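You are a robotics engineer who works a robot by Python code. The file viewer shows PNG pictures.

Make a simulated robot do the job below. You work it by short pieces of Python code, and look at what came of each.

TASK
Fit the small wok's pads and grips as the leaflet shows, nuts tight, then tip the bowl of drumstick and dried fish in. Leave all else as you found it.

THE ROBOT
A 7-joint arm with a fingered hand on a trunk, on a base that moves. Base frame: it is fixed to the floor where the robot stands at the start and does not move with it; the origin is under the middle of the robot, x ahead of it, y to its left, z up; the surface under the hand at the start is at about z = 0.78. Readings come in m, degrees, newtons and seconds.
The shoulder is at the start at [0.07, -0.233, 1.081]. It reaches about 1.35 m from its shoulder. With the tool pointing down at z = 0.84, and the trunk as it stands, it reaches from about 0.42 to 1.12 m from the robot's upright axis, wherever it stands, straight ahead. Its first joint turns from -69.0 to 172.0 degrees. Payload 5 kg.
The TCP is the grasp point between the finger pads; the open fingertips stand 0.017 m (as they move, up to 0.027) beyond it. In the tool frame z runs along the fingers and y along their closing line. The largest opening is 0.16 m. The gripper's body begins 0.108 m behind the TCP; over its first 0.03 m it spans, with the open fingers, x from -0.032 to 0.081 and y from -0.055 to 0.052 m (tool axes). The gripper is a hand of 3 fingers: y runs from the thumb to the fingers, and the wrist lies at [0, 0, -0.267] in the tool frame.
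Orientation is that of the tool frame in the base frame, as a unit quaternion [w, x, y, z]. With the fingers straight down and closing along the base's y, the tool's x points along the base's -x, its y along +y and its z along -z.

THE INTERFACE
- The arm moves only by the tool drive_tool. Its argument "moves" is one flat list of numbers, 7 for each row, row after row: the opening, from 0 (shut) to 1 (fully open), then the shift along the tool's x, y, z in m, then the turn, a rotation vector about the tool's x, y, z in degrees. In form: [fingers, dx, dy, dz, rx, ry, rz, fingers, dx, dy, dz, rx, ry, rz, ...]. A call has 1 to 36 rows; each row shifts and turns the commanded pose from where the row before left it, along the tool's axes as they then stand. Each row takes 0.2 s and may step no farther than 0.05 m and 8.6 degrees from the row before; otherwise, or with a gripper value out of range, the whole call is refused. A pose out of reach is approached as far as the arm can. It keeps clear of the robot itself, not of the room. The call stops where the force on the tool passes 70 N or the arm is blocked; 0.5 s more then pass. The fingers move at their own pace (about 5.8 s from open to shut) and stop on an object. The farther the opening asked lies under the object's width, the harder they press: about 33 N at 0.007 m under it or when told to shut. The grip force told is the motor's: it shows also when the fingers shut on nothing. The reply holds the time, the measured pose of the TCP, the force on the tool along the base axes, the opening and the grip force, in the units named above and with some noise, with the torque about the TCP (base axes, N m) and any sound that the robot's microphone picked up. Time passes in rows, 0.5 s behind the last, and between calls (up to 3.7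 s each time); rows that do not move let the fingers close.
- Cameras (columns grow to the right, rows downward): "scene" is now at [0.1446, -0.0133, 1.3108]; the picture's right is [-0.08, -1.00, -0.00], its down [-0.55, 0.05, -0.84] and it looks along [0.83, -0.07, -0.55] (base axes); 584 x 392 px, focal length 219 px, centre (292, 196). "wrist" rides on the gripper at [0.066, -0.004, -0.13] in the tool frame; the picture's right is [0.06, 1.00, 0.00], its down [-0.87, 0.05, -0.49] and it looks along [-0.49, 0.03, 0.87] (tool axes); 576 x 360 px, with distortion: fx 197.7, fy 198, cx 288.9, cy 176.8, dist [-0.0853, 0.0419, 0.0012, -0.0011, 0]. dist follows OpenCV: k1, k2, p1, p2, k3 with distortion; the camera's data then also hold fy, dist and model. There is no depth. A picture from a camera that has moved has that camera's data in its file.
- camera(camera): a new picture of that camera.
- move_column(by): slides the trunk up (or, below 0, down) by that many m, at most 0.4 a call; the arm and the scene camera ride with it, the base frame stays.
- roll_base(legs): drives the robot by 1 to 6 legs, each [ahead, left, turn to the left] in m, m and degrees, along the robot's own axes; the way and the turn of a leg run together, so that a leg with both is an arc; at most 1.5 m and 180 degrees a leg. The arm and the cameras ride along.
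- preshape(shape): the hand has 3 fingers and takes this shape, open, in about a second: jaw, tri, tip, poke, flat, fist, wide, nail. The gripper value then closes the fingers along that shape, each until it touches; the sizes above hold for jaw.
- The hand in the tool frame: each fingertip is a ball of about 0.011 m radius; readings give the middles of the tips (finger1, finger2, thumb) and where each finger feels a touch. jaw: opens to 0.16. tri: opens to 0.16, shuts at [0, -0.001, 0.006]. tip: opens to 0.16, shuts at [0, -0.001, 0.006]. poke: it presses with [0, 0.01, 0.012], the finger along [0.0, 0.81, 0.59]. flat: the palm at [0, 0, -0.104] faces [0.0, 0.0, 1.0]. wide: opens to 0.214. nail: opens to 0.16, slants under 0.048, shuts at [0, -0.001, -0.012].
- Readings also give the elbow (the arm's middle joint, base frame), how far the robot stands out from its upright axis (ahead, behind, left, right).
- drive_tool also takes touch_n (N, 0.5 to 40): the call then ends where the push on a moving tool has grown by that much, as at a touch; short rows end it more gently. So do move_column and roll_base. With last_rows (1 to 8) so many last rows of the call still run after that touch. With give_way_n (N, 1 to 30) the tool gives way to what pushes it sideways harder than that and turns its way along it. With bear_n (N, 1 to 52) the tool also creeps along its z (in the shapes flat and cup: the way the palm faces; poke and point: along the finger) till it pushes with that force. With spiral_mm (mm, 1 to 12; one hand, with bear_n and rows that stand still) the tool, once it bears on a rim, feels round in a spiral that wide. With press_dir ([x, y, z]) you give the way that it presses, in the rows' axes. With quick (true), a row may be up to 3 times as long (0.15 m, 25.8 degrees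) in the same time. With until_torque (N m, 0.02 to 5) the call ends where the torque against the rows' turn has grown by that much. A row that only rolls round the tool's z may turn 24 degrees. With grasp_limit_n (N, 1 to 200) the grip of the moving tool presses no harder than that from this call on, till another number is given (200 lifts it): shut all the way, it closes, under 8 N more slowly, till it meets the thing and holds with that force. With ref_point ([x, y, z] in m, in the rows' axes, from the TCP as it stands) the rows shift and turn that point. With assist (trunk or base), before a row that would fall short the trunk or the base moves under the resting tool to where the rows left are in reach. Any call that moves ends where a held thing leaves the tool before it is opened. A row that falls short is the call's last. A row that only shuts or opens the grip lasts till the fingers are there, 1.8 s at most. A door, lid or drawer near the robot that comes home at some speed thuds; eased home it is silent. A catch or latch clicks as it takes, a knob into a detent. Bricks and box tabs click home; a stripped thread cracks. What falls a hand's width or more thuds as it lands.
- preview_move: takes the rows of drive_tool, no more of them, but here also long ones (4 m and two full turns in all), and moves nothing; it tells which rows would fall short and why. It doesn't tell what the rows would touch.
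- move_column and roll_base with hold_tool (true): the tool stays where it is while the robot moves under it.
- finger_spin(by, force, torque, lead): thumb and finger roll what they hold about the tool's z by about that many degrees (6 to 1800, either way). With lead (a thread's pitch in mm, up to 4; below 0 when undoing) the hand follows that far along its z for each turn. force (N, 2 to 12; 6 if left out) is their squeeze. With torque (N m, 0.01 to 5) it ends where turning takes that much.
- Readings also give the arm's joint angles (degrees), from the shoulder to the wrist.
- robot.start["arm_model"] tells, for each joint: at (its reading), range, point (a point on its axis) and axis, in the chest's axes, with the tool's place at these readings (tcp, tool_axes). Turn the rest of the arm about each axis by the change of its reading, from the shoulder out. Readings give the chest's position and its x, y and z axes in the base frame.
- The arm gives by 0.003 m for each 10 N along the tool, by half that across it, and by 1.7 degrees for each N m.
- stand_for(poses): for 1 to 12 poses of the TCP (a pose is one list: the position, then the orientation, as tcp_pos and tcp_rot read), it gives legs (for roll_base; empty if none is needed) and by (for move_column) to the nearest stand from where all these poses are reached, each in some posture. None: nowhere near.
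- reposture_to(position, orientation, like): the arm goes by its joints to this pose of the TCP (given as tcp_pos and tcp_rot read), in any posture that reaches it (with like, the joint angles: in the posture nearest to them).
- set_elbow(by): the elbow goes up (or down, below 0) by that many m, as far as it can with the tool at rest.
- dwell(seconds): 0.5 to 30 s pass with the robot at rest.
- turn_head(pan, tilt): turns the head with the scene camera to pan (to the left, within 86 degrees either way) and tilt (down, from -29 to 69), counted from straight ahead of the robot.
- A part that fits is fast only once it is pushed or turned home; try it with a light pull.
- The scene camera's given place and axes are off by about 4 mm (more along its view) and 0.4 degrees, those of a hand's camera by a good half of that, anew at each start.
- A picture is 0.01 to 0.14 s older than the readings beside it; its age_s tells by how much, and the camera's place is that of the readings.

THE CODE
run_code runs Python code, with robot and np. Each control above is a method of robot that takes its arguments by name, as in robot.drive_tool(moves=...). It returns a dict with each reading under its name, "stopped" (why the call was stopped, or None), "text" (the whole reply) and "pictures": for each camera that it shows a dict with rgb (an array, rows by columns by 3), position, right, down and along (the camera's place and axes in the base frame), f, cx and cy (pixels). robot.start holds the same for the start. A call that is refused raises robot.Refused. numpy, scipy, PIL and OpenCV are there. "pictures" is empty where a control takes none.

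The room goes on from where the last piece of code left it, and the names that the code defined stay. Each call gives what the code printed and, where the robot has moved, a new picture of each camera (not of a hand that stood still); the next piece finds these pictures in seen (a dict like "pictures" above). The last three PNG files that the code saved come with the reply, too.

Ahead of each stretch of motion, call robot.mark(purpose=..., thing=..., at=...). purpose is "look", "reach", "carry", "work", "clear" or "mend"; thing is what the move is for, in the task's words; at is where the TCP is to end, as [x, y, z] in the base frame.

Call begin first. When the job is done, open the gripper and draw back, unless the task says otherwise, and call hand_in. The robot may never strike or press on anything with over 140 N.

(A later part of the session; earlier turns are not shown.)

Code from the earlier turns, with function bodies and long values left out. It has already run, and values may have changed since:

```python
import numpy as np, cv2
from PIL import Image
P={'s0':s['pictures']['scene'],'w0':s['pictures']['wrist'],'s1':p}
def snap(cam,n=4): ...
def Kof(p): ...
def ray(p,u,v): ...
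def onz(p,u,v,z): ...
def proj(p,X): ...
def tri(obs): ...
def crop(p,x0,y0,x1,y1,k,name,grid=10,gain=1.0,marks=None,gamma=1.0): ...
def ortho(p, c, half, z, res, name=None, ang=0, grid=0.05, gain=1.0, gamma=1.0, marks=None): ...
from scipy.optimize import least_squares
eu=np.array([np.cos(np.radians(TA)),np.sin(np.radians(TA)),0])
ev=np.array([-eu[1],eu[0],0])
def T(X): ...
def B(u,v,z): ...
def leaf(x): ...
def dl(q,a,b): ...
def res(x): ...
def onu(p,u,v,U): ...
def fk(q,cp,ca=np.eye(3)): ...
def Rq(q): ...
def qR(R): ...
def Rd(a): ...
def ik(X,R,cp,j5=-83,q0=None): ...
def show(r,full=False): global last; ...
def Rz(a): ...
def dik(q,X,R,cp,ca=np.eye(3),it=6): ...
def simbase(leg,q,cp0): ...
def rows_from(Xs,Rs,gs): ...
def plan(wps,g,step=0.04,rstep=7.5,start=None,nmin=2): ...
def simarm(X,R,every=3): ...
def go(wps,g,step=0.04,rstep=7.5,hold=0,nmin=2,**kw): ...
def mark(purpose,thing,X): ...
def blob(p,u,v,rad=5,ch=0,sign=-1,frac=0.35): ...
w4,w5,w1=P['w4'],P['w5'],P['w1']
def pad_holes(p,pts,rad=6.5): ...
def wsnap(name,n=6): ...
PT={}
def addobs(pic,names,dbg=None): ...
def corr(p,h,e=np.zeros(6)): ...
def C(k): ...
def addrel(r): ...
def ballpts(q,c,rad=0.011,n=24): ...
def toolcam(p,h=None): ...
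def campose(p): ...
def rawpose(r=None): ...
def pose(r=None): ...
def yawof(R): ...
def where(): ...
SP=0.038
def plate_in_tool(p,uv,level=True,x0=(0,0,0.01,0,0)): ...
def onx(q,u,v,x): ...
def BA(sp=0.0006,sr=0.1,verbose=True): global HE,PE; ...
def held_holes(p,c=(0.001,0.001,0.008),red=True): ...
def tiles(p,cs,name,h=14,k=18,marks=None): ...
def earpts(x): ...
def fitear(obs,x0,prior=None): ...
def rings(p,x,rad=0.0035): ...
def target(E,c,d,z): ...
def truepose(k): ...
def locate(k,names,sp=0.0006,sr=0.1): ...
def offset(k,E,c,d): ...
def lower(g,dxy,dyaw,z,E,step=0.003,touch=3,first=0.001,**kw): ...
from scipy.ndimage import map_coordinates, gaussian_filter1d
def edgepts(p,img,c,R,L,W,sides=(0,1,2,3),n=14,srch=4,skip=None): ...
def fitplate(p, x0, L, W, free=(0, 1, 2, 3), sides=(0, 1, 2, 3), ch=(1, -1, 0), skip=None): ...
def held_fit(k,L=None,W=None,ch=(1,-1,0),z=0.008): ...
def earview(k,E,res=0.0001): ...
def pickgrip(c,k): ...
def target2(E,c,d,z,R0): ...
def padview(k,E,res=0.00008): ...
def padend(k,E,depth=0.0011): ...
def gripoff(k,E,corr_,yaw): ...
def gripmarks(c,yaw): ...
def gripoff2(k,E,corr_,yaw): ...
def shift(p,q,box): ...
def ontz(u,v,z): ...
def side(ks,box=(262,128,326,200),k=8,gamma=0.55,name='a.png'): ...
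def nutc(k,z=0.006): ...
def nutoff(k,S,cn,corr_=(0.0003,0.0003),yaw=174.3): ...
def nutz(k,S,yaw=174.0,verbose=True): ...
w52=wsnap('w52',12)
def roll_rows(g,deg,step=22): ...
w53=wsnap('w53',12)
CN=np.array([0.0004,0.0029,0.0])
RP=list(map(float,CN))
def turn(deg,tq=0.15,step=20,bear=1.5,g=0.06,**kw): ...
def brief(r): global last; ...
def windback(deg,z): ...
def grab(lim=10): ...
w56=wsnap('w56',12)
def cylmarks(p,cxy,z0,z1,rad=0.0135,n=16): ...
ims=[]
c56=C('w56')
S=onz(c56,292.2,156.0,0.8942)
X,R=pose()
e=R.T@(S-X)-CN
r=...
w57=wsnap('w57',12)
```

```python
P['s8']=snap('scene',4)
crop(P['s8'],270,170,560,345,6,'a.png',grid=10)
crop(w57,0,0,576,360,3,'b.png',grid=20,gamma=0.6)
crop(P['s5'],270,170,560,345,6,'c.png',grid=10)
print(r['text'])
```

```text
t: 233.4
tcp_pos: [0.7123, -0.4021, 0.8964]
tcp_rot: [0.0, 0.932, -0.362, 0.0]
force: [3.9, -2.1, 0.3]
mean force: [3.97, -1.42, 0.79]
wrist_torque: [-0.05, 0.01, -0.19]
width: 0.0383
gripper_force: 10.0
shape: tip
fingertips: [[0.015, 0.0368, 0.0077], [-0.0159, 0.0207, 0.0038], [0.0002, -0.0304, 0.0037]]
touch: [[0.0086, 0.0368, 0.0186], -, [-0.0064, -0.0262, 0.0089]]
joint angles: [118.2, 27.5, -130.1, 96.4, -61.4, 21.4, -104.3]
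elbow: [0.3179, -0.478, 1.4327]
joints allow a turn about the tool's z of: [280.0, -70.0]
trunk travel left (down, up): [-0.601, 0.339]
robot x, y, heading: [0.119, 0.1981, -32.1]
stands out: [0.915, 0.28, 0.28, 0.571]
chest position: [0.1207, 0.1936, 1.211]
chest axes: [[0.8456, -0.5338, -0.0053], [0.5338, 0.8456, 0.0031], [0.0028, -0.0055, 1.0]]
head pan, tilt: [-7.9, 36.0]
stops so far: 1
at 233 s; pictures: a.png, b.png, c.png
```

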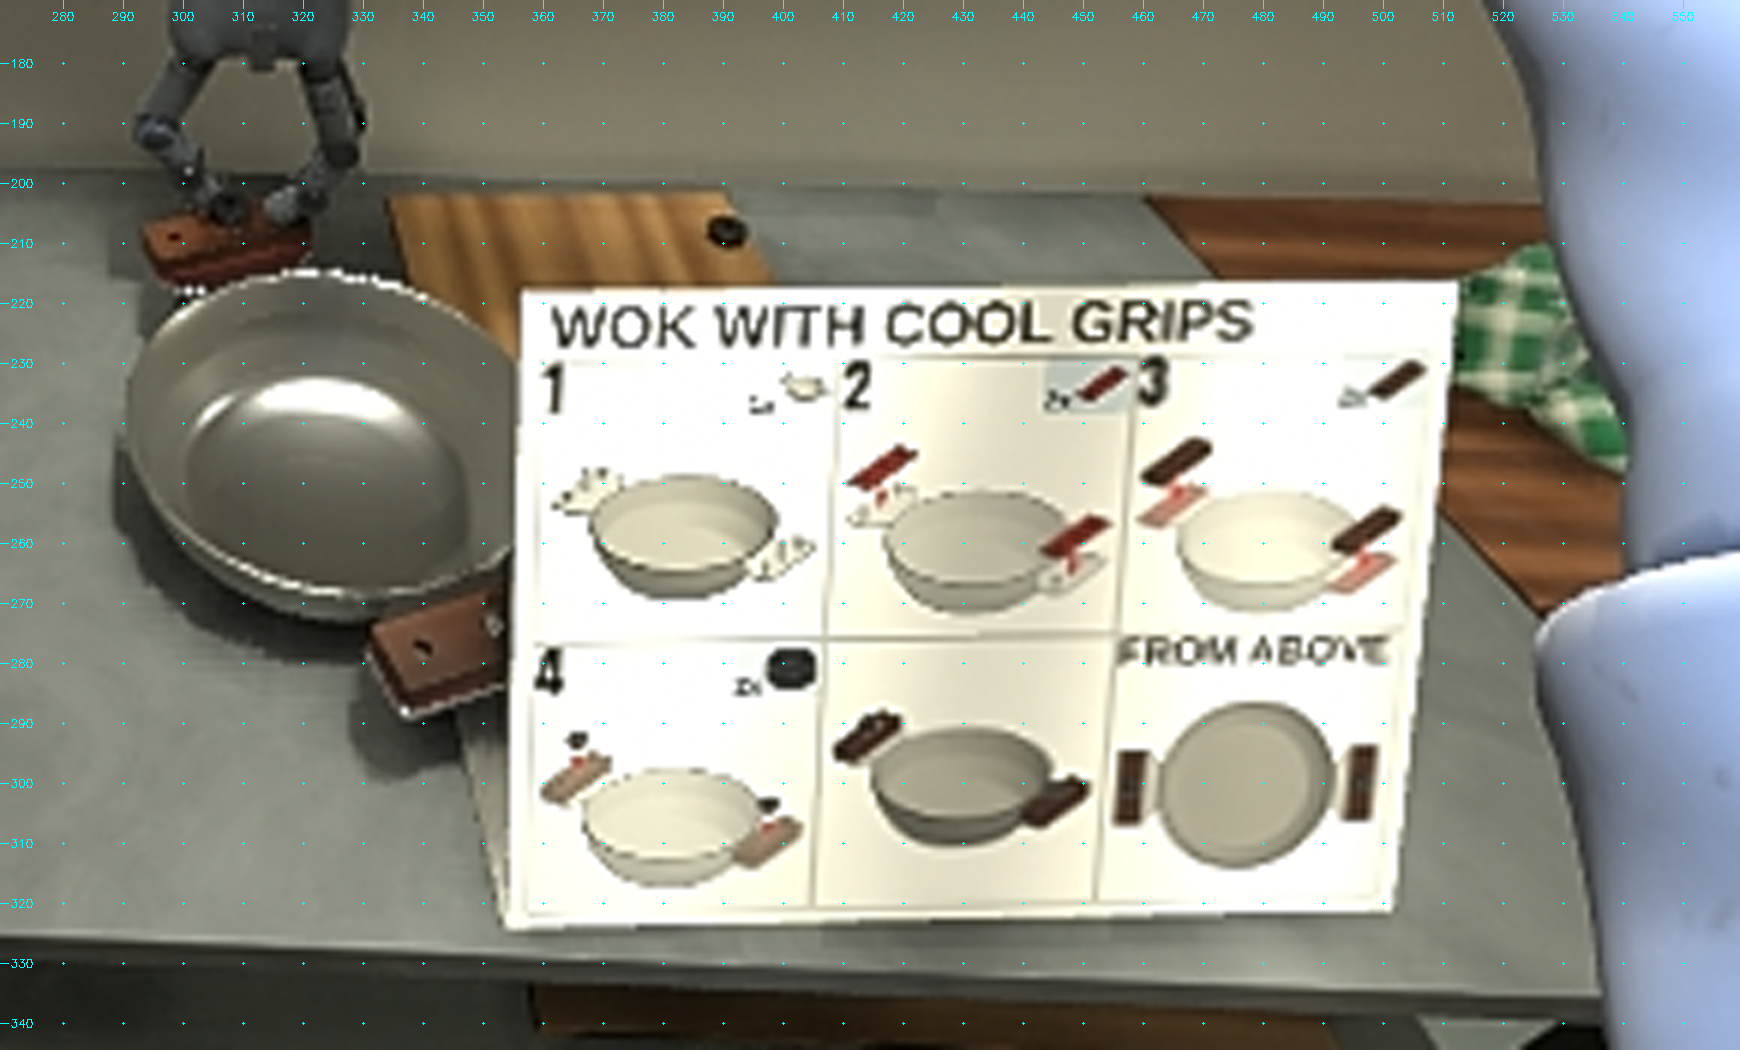

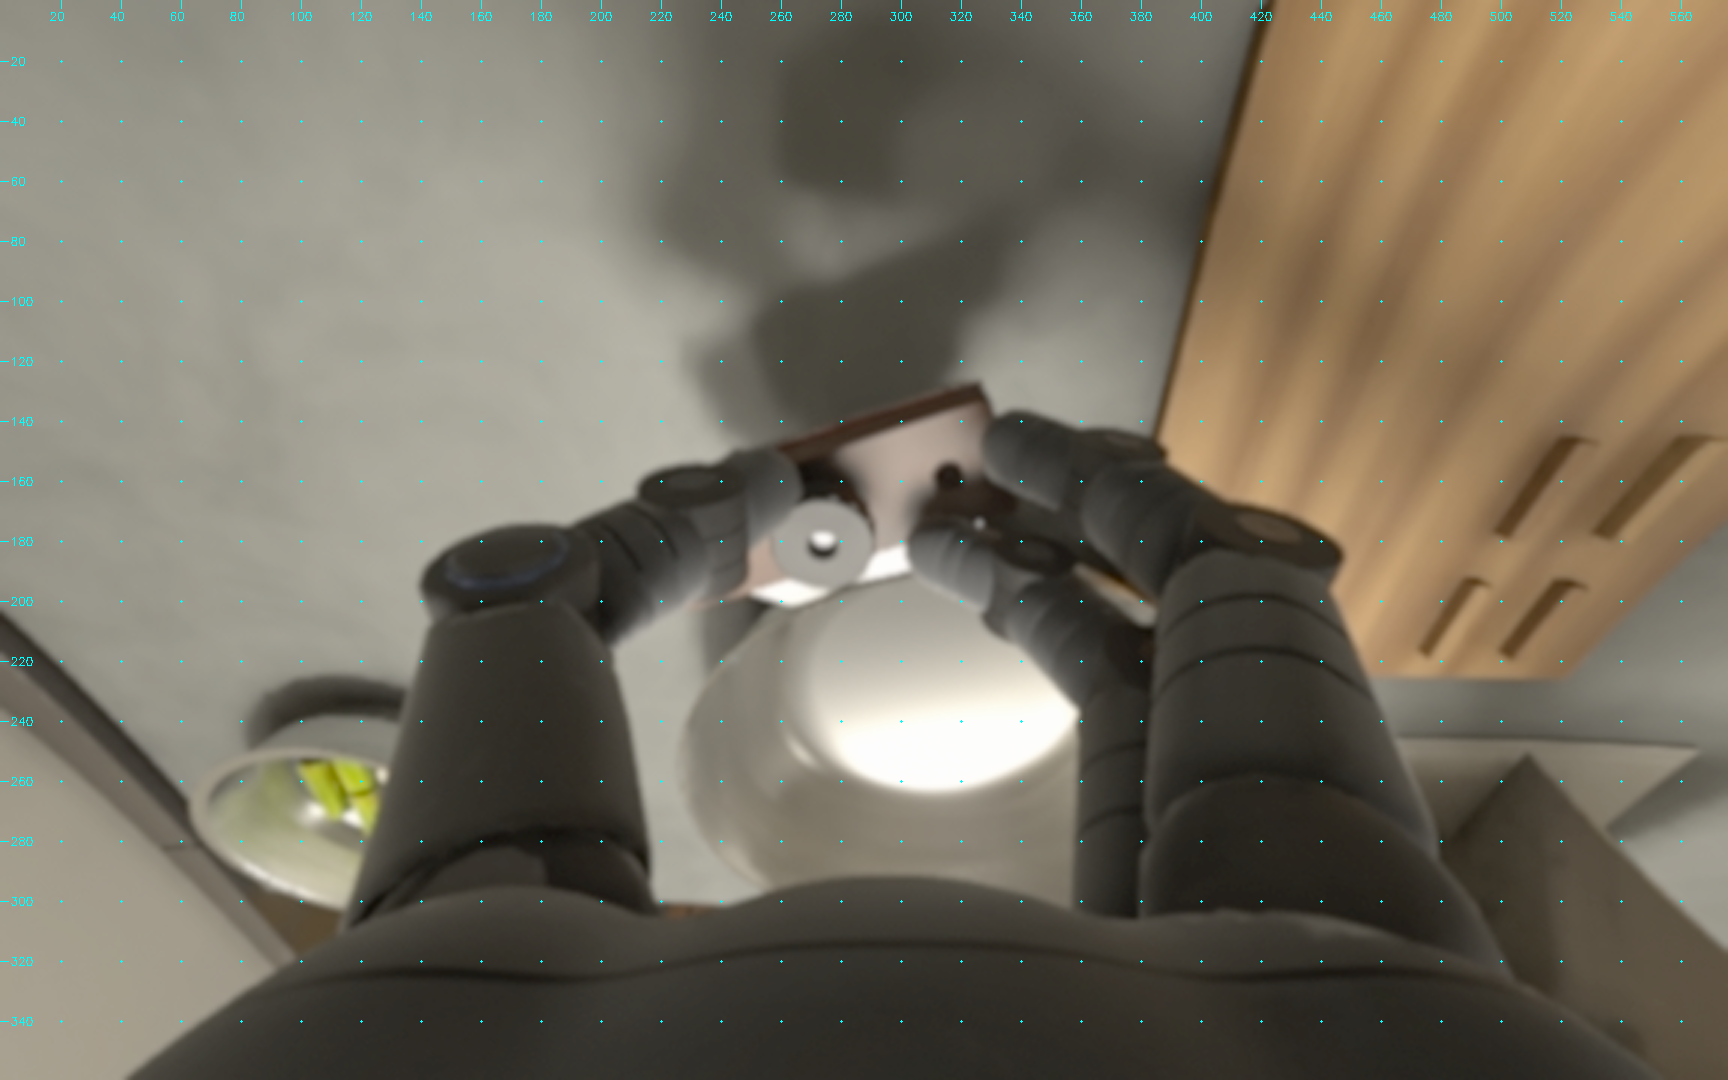

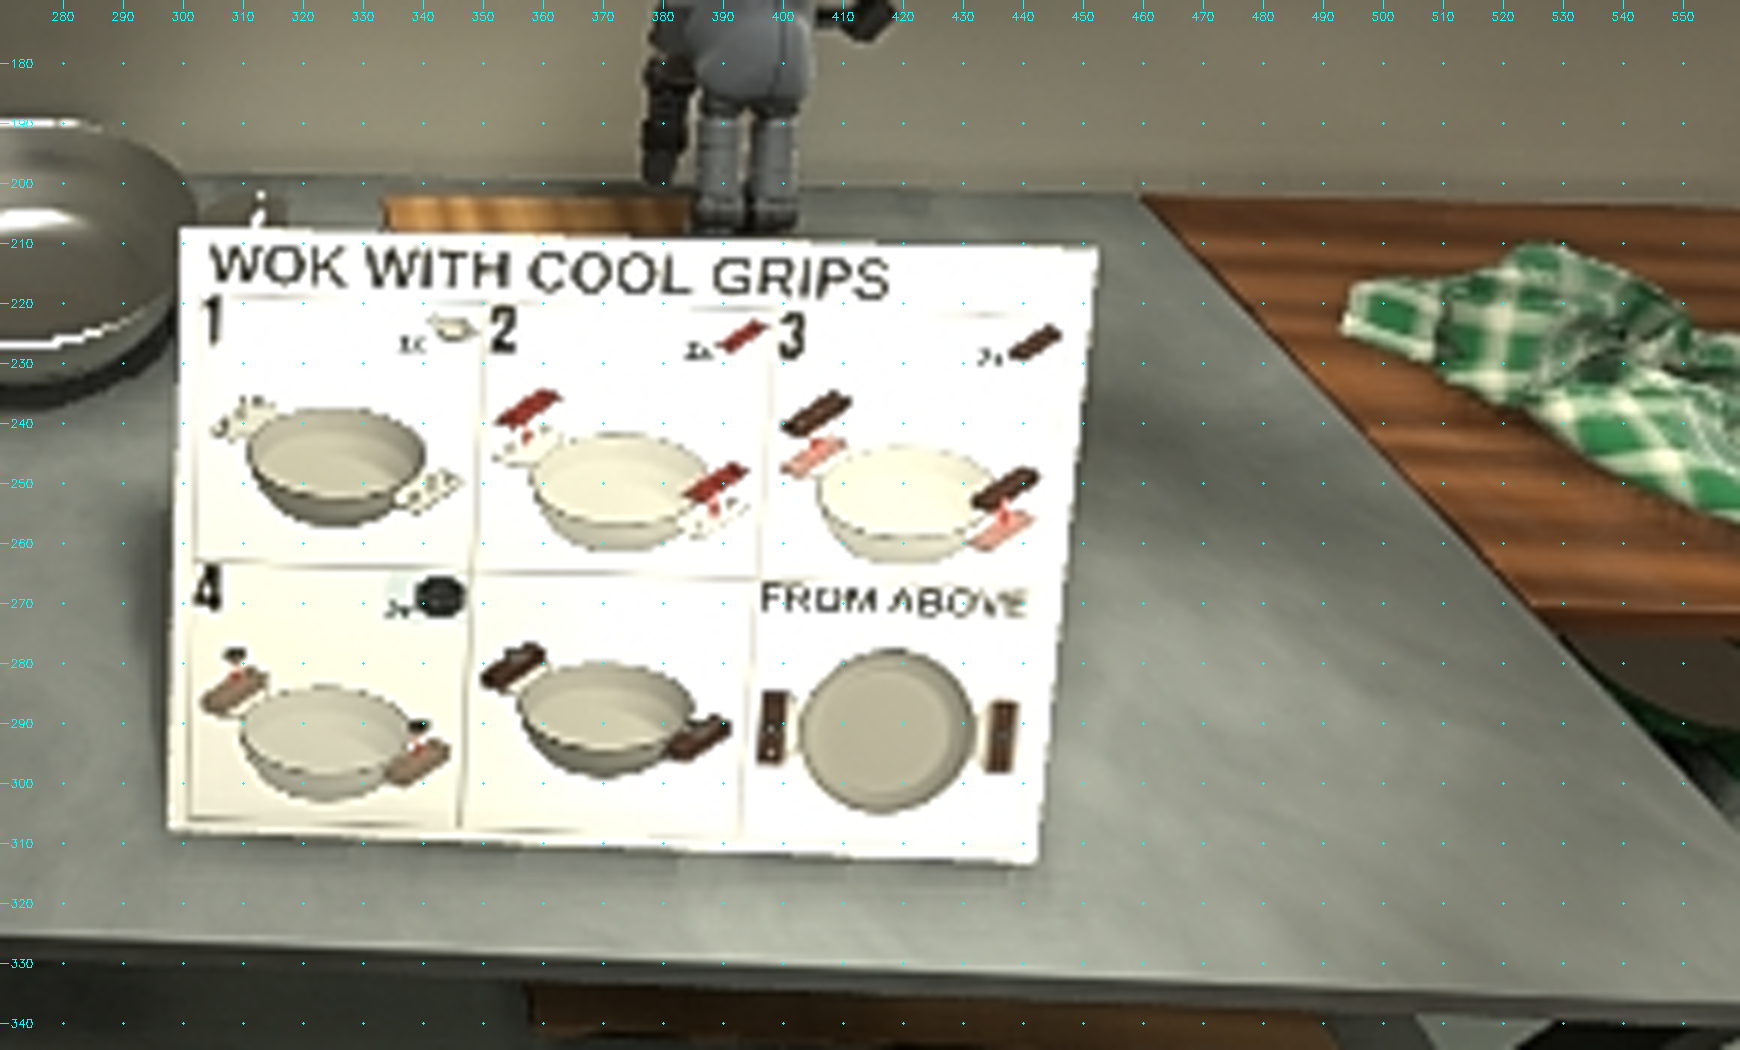

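```python
X,R=pose(); mark('mend','small wok',X+[0,0,0.025])
r=robot.drive_tool(moves=[0.36,0,0,-0.0005,0,0,2, 0.36,0,0,-0.001,0,0,2, 0.36,0,0,-0.002,0,0,0, 0.36,0,0,-0.003,0,0,0, 0.36,0,0,-0.006,0,0,0, 0.36,0,0,-0.008,0,0,0, 0.36,0,0,-0.004,0,0,0, 0.36,0,0,0,0,0,0]); show(r); where()
w58=wsnap('w58',12); crop(w58,190,75,390,235,7,'a.png',gamma=0.7)
P['s9']=snap('scene',4); crop(P['s9'],270,180,400,330,8,'b.png',grid=10)
```

```text
t 236.0 stop None | uvz [0.7952 0.1839 0.9224] yaw 356.0 z-axis [ 0.001 -0.002 -1.   ] | F [ 0.4 -0.3  0.4] M [-0.01 -0.01 -0.01] w 0.0589 gf 0.2
   q [117.4, 29.1, -125.3, 96.0, -66.7, 21.1, -102.0] elbow [ 0.56 -0.15  1.43] chest z 1.2107
    fingertips: [[0.0148, 0.04, 0.0055], [-0.0151, 0.0387, 0.0062], [0.0002, -0.0413, 0.0044]]
    joints allow a turn about the tool's z of: [280.0, -70.0]
    stops so far: 1
   cam-tcp [0.7965 0.1838 0.9219] yaw 356.07 z [ 0.0011 -0.001  -1.    ]
at 236 s; pictures: scene, wrist, a.png, b.png
```

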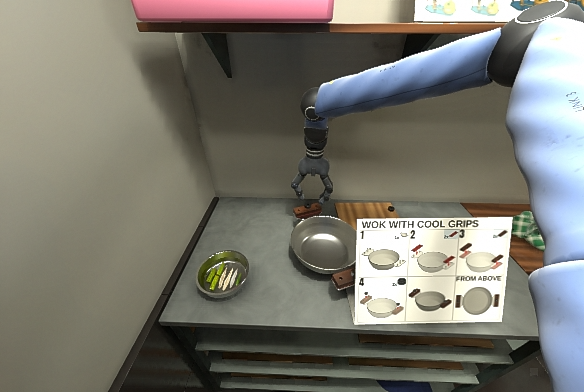

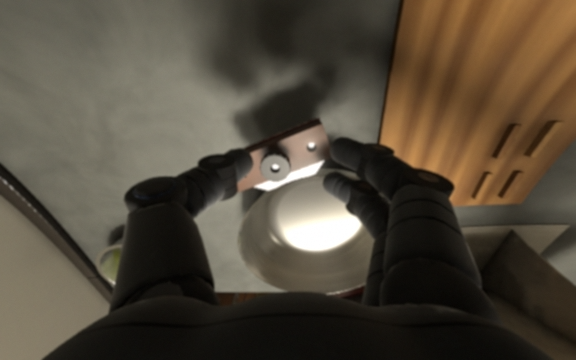

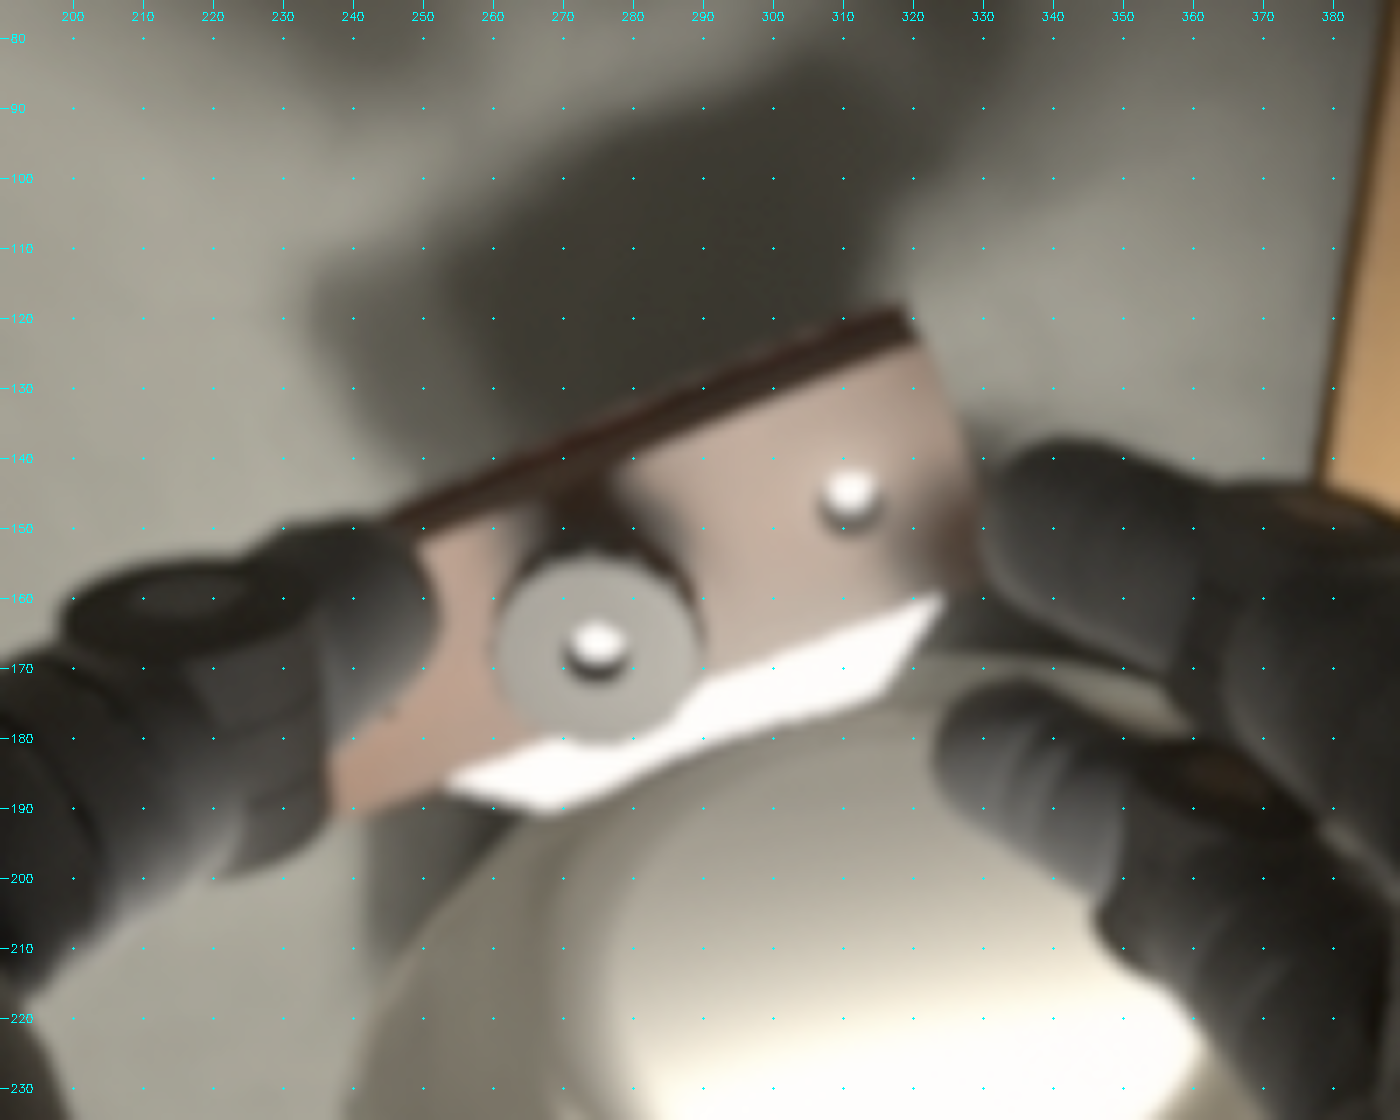

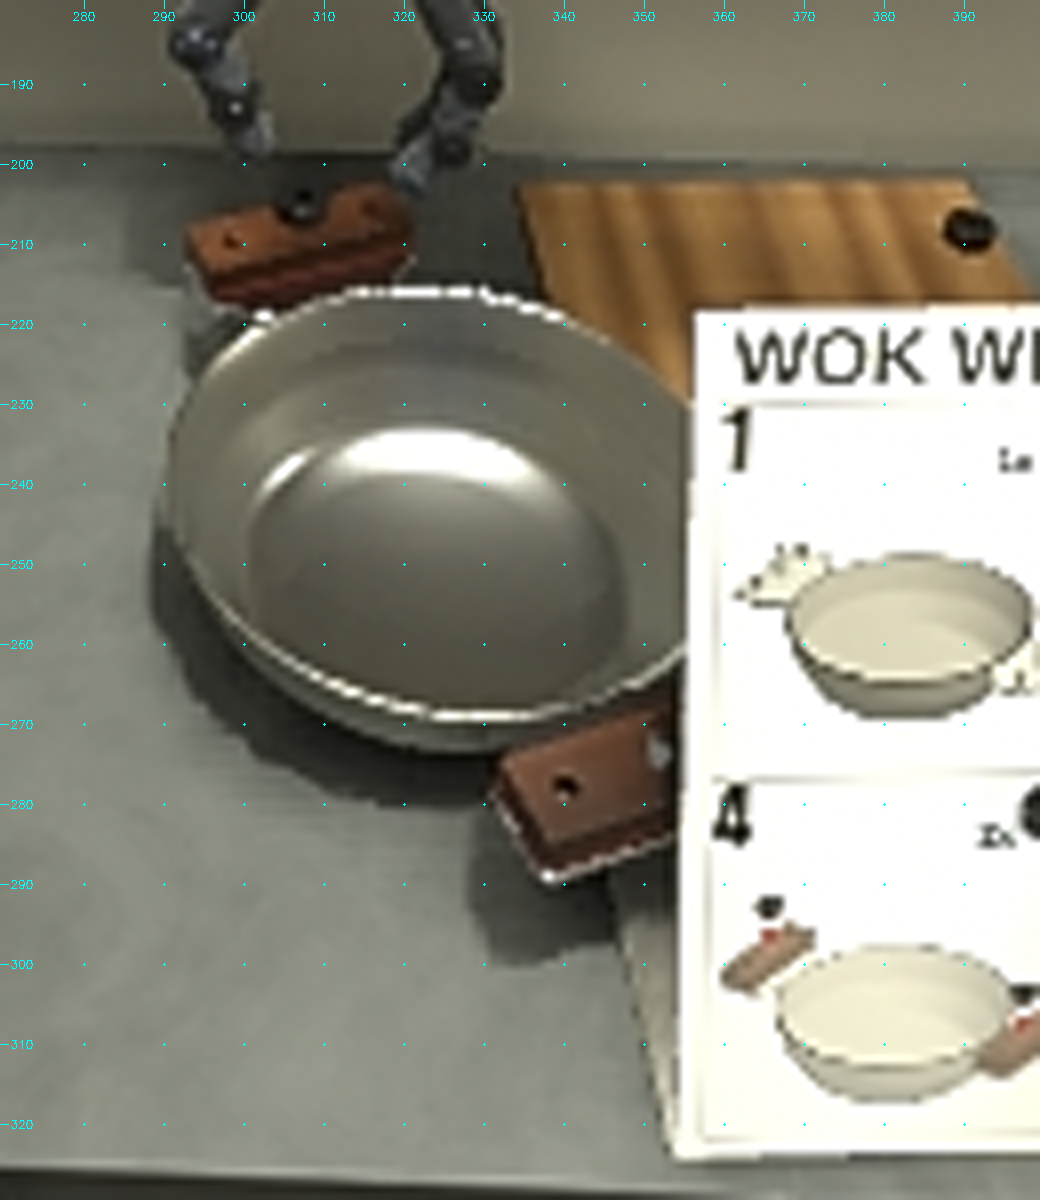

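```python
c58=C('w58')
h=onz(c58,311.1,146,0.8757); print('hole',T(h))
for z in (0.890,0.892,0.894,0.896):
    n=onz(c58,274.9,167.6,z); print(z,T(n),np.linalg.norm((h-n)[:2]),np.degrees(np.arctan2(*T(h-n)[[1,0]]))%360)
for a,b in (((250,151.5),(320.5,123.3)),((238,191.7),(324,159.5))):
    A,Bb=onz(c58,*a,0.8757),onz(c58,*b,0.8757);dd=(Bb-A)/np.linalg.norm(Bb-A);print(np.degrees(np.arctan2(*T(dd)[[1,0]]))%360,np.cross(dd,h-A)[2],[round(np.cross(dd,onz(c58,274.9,167.6,z)-A)[2],4) for z in (0.890,0.892,0.894,0.896)])
print('far stud',T(onz(P['s9'],351.8,273.3,0.887)),T(onz(P['s9'],340.2,277.8,0.8757)))
def fitleaf(p,uv,x0=(0.42,0.2,0)):
    f=least_squares(lambda x:(proj(p,leaf(np.r_[x,0.5265,0.4219,0.3022]))-uv).ravel(),x0);print('leaf',f.x[:2],np.degrees(f.x[2]).round(1),f.fun.round(1));return np.array(leaf(np.r_[f.x,0.5265,0.4219,0.3022])),f.x
L0,l0=fitleaf(P['s5'],[(297.5,307.5),(299.5,207.3),(452.7,210.6),(442.2,313.2)])
L1,l1=fitleaf(P['s9'],[(353.5,324.5),(356.3,218.2),(512.7,216.3),(501.3,321.6)])
print(T(L0),T(L1))
```

```text
hole [0.7968 0.1629 0.8757]
0.89 [0.781  0.1976 0.89  ] 0.03816113768139034 294.54162730583715
0.892 [0.782  0.1975 0.892 ] 0.03760100714624161 293.2376676587834
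0.894 [0.783  0.1973 0.894 ] 0.03706093454784907 291.8949912500676
0.896 [0.784  0.1971 0.896 ] 0.03654180924068705 290.513388693696
292.07594205068256 -0.01754413289750806 [np.float64(-0.0192), np.float64(-0.0183), np.float64(-0.0174), np.float64(-0.0165)]
292.5984972570842 0.018483270615466327 [np.float64(0.0172), np.float64(0.0181), np.float64(0.0189), np.float64(0.0198)]
far stud [0.4772 0.0807 0.887 ] [0.4689 0.1134 0.8757]
leaf [0.4257 0.2326] -0.2 [ 0.  -0.1  0.2  0.  -0.4  0.3  0.2  0. ]
leaf [0.385 0.076] 3.2 [ 0.  -0.3 -0.6  0.2 -0.2  0.   0.8 -0.2]
[[ 0.4257  0.2326  0.783 ]
 [ 0.5776  0.2322  1.0443]
 [ 0.5764 -0.1897  1.0443]
 [ 0.4246 -0.1893  0.783 ]] [[ 0.385   0.076   0.783 ]
 [ 0.5366  0.0845  1.0443]
 [ 0.5602 -0.3368  1.0443]
 [ 0.4086 -0.3453  0.783 ]]
at 236 s; pictures: none, as the robot has not moved
```

```python
R=Rd(291.7); G=B(0.7824,0.1974,0.8785)
mark('mend','small wok',G)
r=go([(G+[0,0,0.038],Rd(300)),(G+[0,0,0.022],R)],0.32,0.02,8.4,hold=1); where()
w59=wsnap('w59',10); crop(w59,215,75,365,215,7,'a.png',gamma=0.7,marks=proj(C('w59'),[np.r_[G[:2],0.8757]+s_*SP*R[:,0] for s_ in (1,-1)]+[np.r_[G[:2],0.8928]]))
```

```text
t 238.8 stop None | uvz [0.7814 0.1973 0.8993] yaw 291.6 z-axis [ 0.     0.002 -1.   ] | F [ 0.1  0.6 -0.3] M [-0.01  0.02 -0.01] w 0.0516 gf 0.1
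   q [111.6, 30.9, -117.7, 97.0, -71.7, 16.1, -37.1] elbow [ 0.57 -0.16  1.38] chest z 1.2104
    fingertips: [[0.0154, 0.0356, 0.006], [-0.0152, 0.0363, 0.0054], [-0.0003, -0.0385, 0.005]]
    joints allow a turn about the tool's z of: [210.0, -140.0]
    stops so far: 1
   cam-tcp [0.7807 0.1958 0.8985] yaw 291.52 z [ 0.001 -0.    -1.   ]
at 239 s; pictures: scene, wrist, a.png
```

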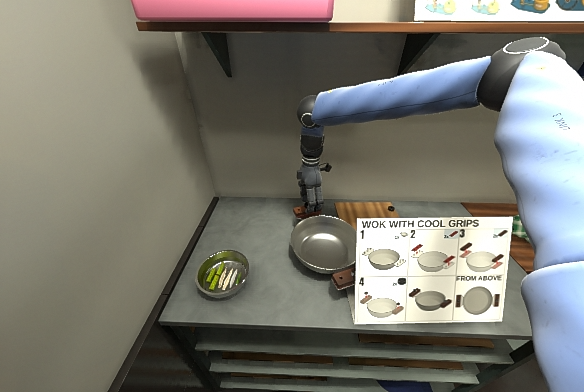

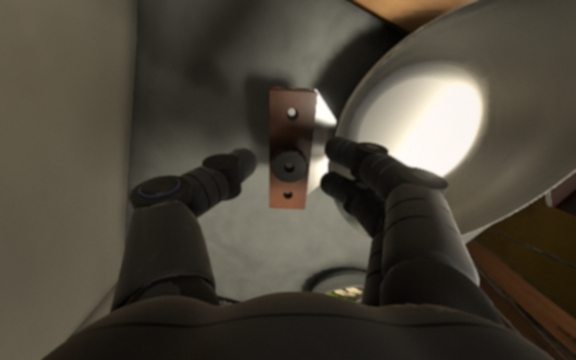

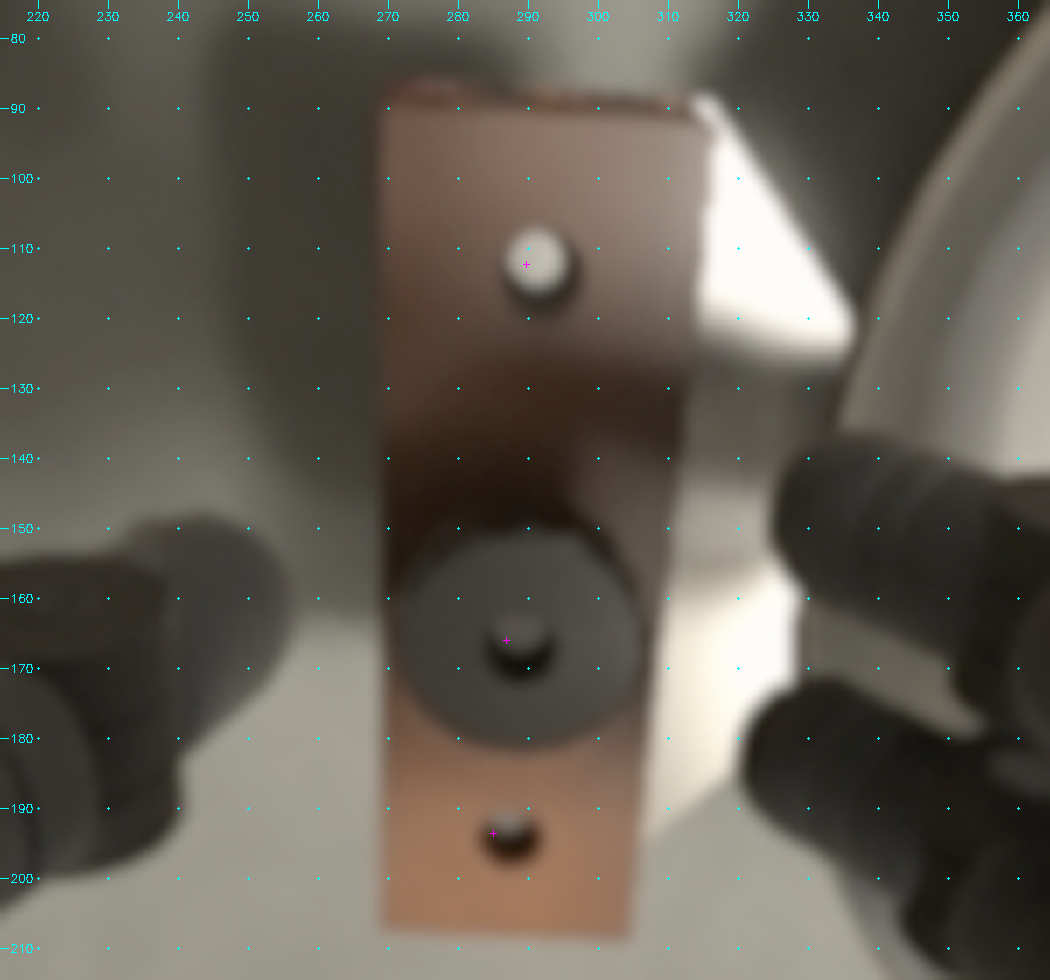

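```python
c59=C('w59');a,b=onz(c59,292,113.3,0.8757),onz(c59,287.3,194.2,0.8757);S=(a+b)/2;print(np.linalg.norm(a-b),T(S),[T(onz(c59,289,166.8,z)) for z in (0.892,0.894)])
X,R=pose();e=R.T@(S-X);print(e)
dz=float(X[2]-0.8795)
r=robot.drive_tool(moves=[0.29,float(e[0]),float(e[1]),dz/5,0,0,0]+[0.29,0,0,dz/5,0,0,0]*4,touch_n=4); brief(r)
r=robot.drive_tool(moves=[0.15,0,0,0,0,0,0]*3,grasp_limit_n=25); show(r); where()
r=robot.drive_tool(moves=[0.15,0,0,0,0,0,1.5]+[0.15,0,-0.0006,0,0,0,3]*9+[0.15,0,0,0,0,0,1.5],until_torque=1.2); show(r); where()
w60=wsnap('w60',6); crop(w60,215,75,365,225,6,'a.png',gamma=0.7)
```

```text
0.07591100601267799 [0.7802 0.1973 0.8757] [array([0.7803, 0.1978, 0.892 ]), array([0.7808, 0.1969, 0.894 ])]
[-0.0016 -0.      0.0228]
t 240.3 [0.7814 0.1969 0.8807] axis [0.7789 0.1955] yaw 291.5 F [-1.2 -0.4 -0.1] Mz -0.03 w 0.0461 gf 0.0 j7 -36.9 el [ 0.57 -0.16  1.37] | 
t 241.9 stop None | uvz [0.7808 0.1992 0.8815] yaw 291.7 z-axis [-0.002  0.    -1.   ] | F [ 0.8 -0.5 -0.6] M [-0.01 -0.01  0.01] w 0.0343 gf 25.0
   q [110.2, 30.7, -117.8, 97.0, -70.9, 14.9, -36.9] elbow [ 0.58 -0.16  1.37] chest z 1.2104
    mean force: [0.46, -0.36, 0.18]
    fingertips: [[0.0149, 0.0252, 0.0065], [-0.0151, 0.0266, 0.0054], [-0.0003, -0.0267, 0.0047]]
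    touch: [[0.0149, 0.0165, 0.0062], [-0.0157, 0.018, 0.0047], [0.0, -0.0184, 0.0042]]
    joints allow a turn about the tool's z of: [210.0, -140.0]
    stops so far: 1
   cam-tcp [0.7818 0.1971 0.8806] yaw 291.53 z [ 0.0008  0.0003 -1.    ]
t 245.6 stop None | uvz [0.7877 0.1979 0.8795] yaw 263.2 z-axis [-0.001 -0.006 -1.   ] | F [-0.4 -4.9  0.8] M [-0.01  0.11  0.8 ] w 0.0339 gf 25.4
   q [110.5, 30.0, -118.6, 95.9, -70.7, 15.3, -8.9] elbow [ 0.58 -0.16  1.37] chest z 1.2105
    fingertips: [[0.015, 0.0229, 0.0043], [-0.0147, 0.0303, 0.0073], [-0.0004, -0.028, 0.0044]]
    touch: [[0.0123, 0.0152, 0.0054], [-0.0172, 0.0226, 0.0072], [0.0019, -0.0189, 0.004]]
    joints allow a turn about the tool's z of: [180.0, -170.0]
    stops so far: 1
   cam-tcp [0.7871 0.1974 0.8794] yaw 262.97 z [-0.0001 -0.0063 -1.    ]
at 246 s; pictures: scene, wrist, a.png
```

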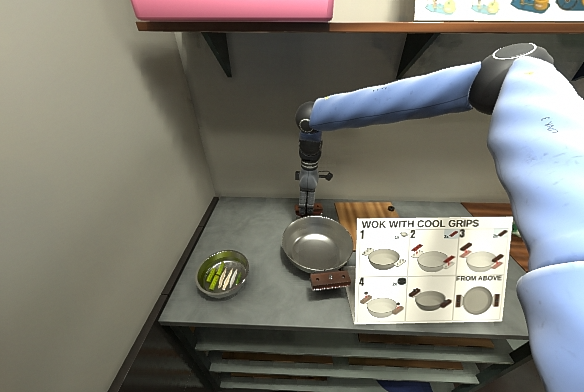

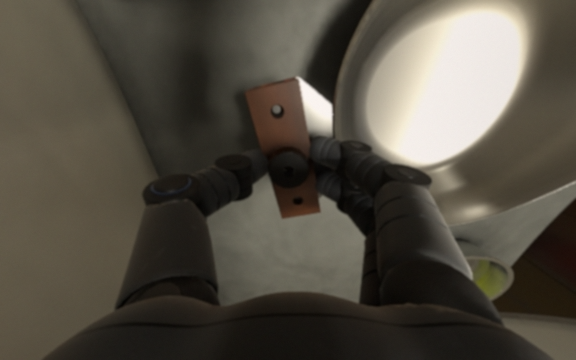

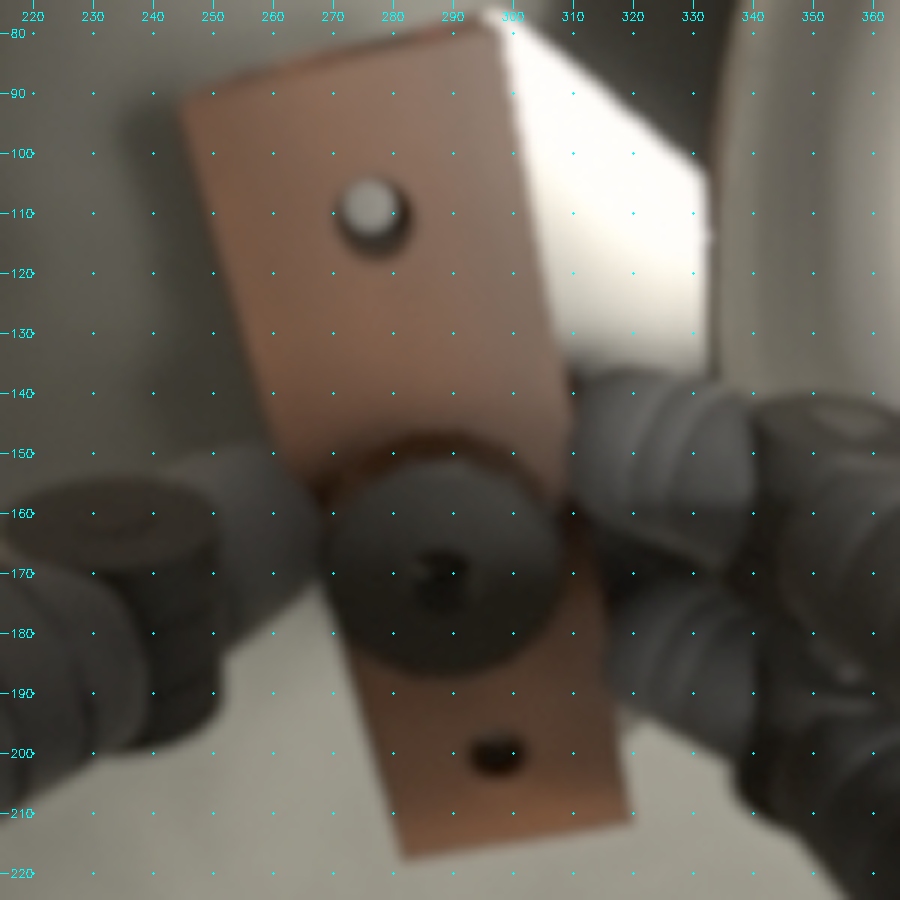

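```python
def gripyaw(k,z=0.8757):
    p=C(k);X,R=truepose(k);best=None
    img=cv2.GaussianBlur(p['rgb'].astype(np.float32)@np.float32([1,0,-1]),(0,0),2)
    an=np.arange(-40,20,1.0);sc=[]
    for a in an:
        d=R@Rz(a)@[1,0,0];uv=proj(p,[np.r_[X[:2],z]+s_*d*t for s_ in(1,-1) for t in (0.027,0.038,0.049)]);v=map_coordinates(img,[uv[:,1],uv[:,0]],order=1);sc.append(v[0]+v[2]+v[3]+v[5]-2*v[1]-2*v[4])
    d=R@Rz(an[np.argmax(sc)])@[1,0,0];H=[]
    for s_ in (1,-1):
        u,v=proj(p,np.r_[X[:2],z]+s_*SP*d)[0];o=blob(p,u,v,rad=9 if s_>0 else 7,ch=[1,0,-1]);H.append(onz(*o,z))
    S=(H[0]+H[1])/2;ya=np.degrees(np.arctan2(*T(H[0]-H[1])[[1,0]]))%360
    print(k,'stud',T(S),'grip yaw %.1f'%ya,'span %.1f'%(np.linalg.norm(H[0]-H[1])*1e3));return S,ya
gripyaw('w60')
X,R=pose()
r=go([(B(0.792,0.188,X[2]+0.0003),Rz(-40)@R)],0.1,0.01,3.5,grasp_limit_n=32,until_torque=0.7); where()
w61=wsnap('w61',6); gripyaw('w61')
```

```text
w60 stud [0.7878 0.1927 0.8757] grip yaw 278.4 span 75.9
t 248.7 stop None | uvz [0.7903 0.1887 0.8799] yaw 223.2 z-axis [-0.007 -0.001 -1.   ] | F [-1.1 -2.5  0. ] M [0.01 0.04 0.76] w 0.0338 gf 32.0
   q [110.0, 30.9, -118.1, 95.4, -71.4, 15.4, 29.7] elbow [ 0.57 -0.16  1.36] chest z 1.2109
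    fingertips: [[0.0149, 0.0221, 0.0052], [-0.0148, 0.03, 0.0061], [-0.0004, -0.028, 0.0044]]
    touch: [[0.0133, 0.0152, 0.0045], [-0.0172, 0.023, 0.0058], [0.0018, -0.0184, 0.0041]]
    joints allow a turn about the tool's z of: [140.0, -210.0]
    stops so far: 1
   cam-tcp [0.7911 0.1888 0.8794] yaw 223.24 z [-0.0077 -0.0047 -1.    ]
w61 stud [0.7887 0.1847 0.8757] grip yaw 238.7 span 75.9
at 249 s; pictures: scene, wrist
```

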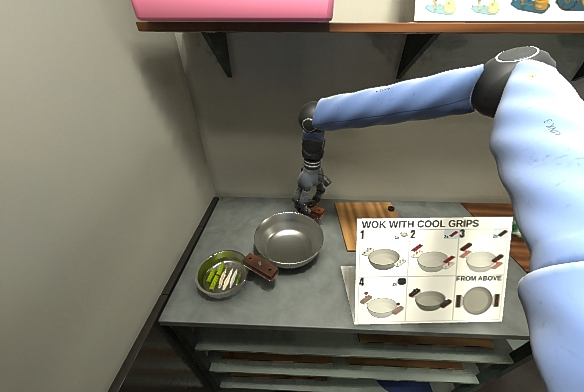

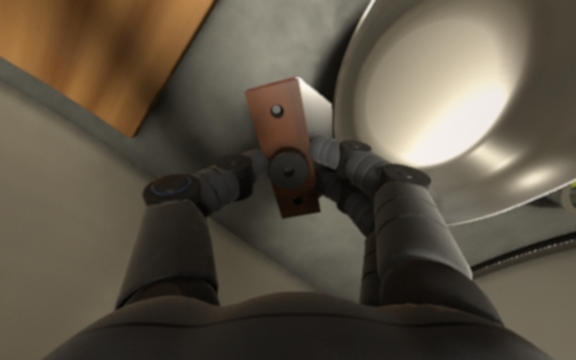

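```python
rimobs={'s0':[(248.8,230),(252,220.8),(275,212.7),(293,218.2),(299,227),(293,239.3),(271,245.5),(255,240.5)],
's1':[(77.7,266),(90,246.5),(110,235.2),(135,228.8),(149,235),(152.2,245),(143,261),(125,274),(102,280.3),(84,276.5)],
's3':[(408.3,160),(413,148.8),(431,143),(450,148.5),(463.3,168),(459,180.5),(442,186.3),(420,178.5)],
's4':[(195.8,280),(203,261),(228,250),(244,255.5),(248.7,266),(240,285),(214,296.3),(200,291)]}
def res(x):
    return np.array([np.linalg.norm(T(onz(P[k],u,v,x[2]))[:2]-x[:2])-x[3] for k in rimobs for u,v in rimobs[k]])*1e3
f=least_squares(res,[0.5,0.48,0.83,0.08]);print(f.x,f.fun.round(1));BOWL=f.x
t=np.linspace(0,2*np.pi,40)
def bowlring(z,rad): return np.array([B(BOWL[0]+rad*np.cos(a),BOWL[1]+rad*np.sin(a),z) for a in t])
crop(w53,50,215,150,315,8,'a.png',gamma=0.7,marks=proj(C('w53'),bowlring(*BOWL[2:])))
crop(w4,430,125,576,245,8,'b.png',gamma=0.7,marks=proj(C('w4'),bowlring(*BOWL[2:])))
crop(w52,490,70,576,210,7,'c.png',gamma=0.7,marks=np.vstack([proj(C('w52'),bowlring(*BOWL[2:])),proj(C('w52'),bowlring(0.78,0.074))]))
```

```text
[0.513  0.4744 0.8262 0.0832] [-0.6  1.9 -4.4 -4.4 -0.2  1.3 -0.8 -1.3  2.   8.1  3.4  3.4 -2.8 -0.8  1.1  0.9 -3.5 -4.6  0.1 -6.5 -8.5 -2.2 -0.1  2.4  5.1  4.9  1.6  4.3  1.3
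 -1.6 -3.2 -3.1  2.9  3.9]
at 249 s; pictures: a.png, b.png, c.png
```

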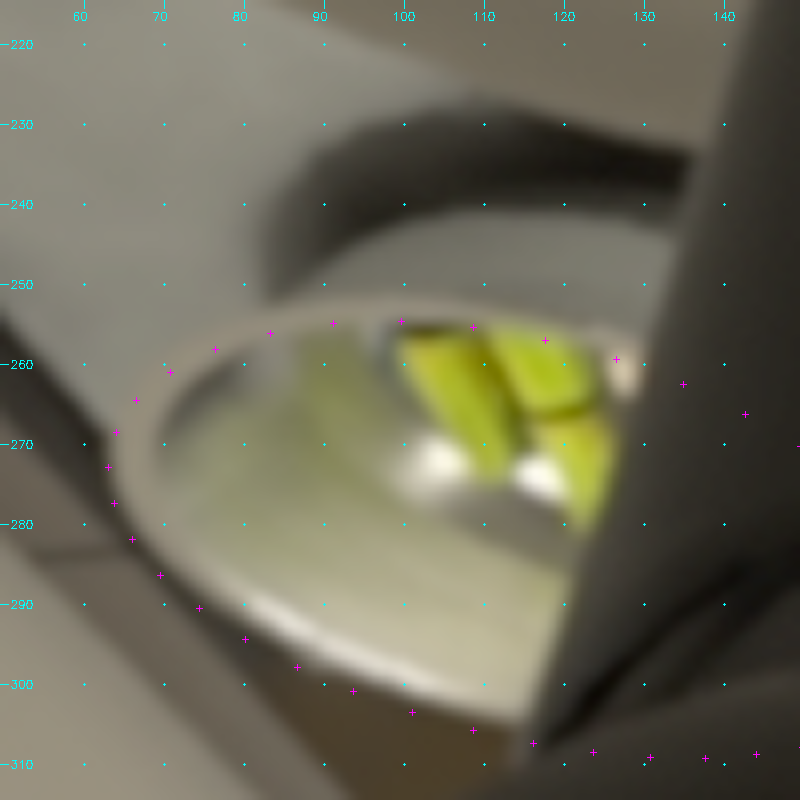

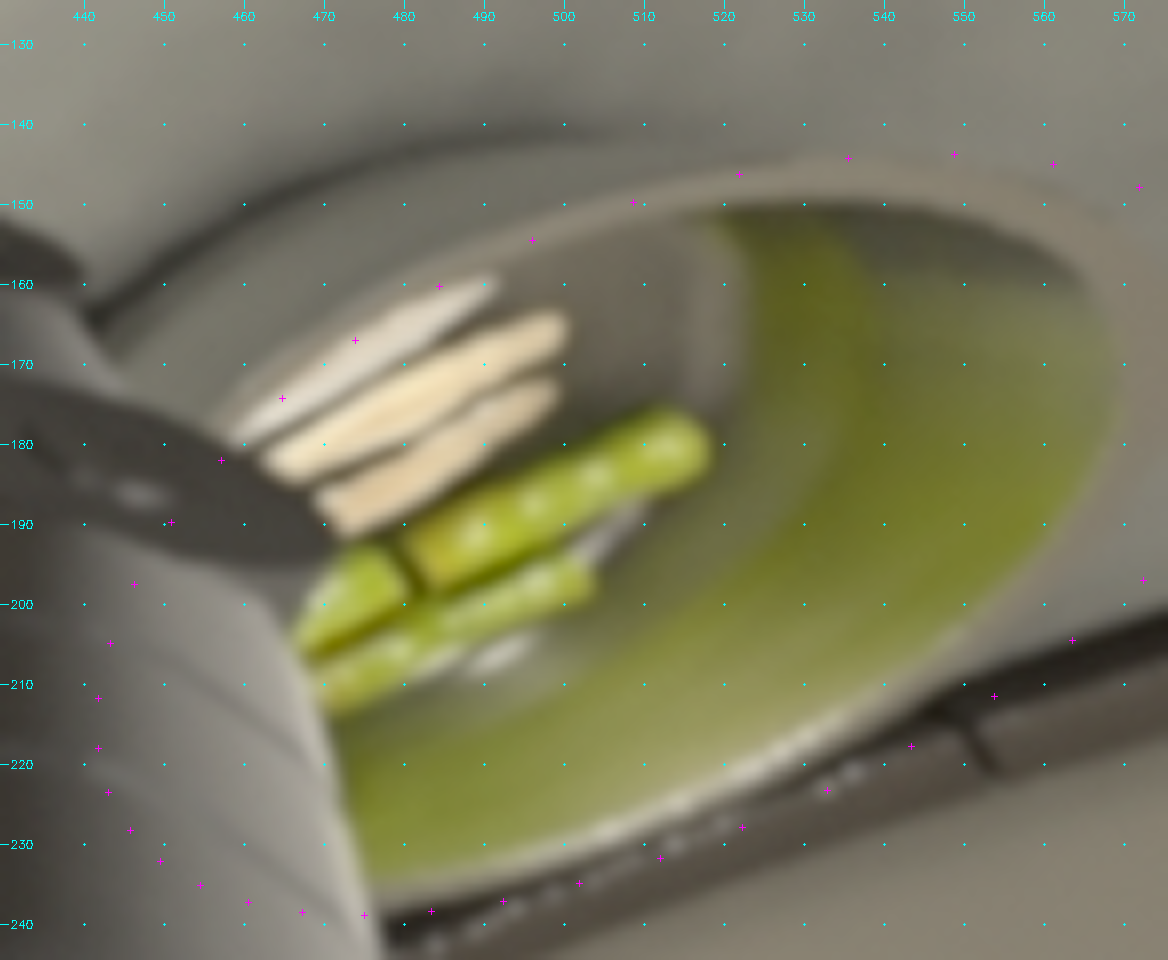

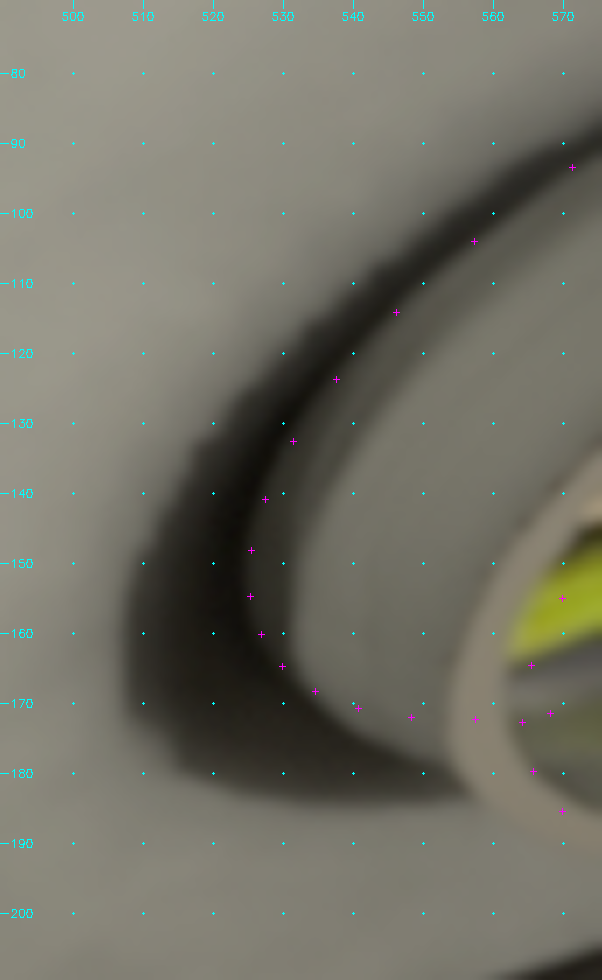

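```python
X,R=pose()
r=go([(B(0.795,0.1715,X[2]+0.0003),Rz(-64)@R)],0.1,0.01,3.5,until_torque=0.7); where()
w62=wsnap('w62',6); S,WY=gripyaw('w62')
```

```text
t 253.6 stop None | uvz [0.7923 0.1732 0.8802] yaw 159.3 z-axis [-0.01  0.01 -1.  ] | F [-5.2  1.4  0.4] M [0.01 0.02 0.77] w 0.0339 gf 31.7
   q [110.3, 32.5, -118.7, 95.6, -70.6, 15.8, 92.4] elbow [ 0.57 -0.18  1.37] chest z 1.2119
    fingertips: [[0.0148, 0.0223, 0.0063], [-0.0148, 0.03, 0.0061], [-0.0004, -0.028, 0.0044]]
    touch: [[0.0128, 0.0155, 0.0048], [-0.0168, 0.0228, 0.0061], [0.0022, -0.0187, 0.0034]]
    joints allow a turn about the tool's z of: [80.0, -270.0]
    stops so far: 1
   cam-tcp [0.7929 0.172  0.8791] yaw 159.11 z [-0.011   0.0109 -0.9999]
w62 stud [0.7927 0.1721 0.8757] grip yaw 140.8 span 74.4
at 254 s; pictures: scene, wrist
```

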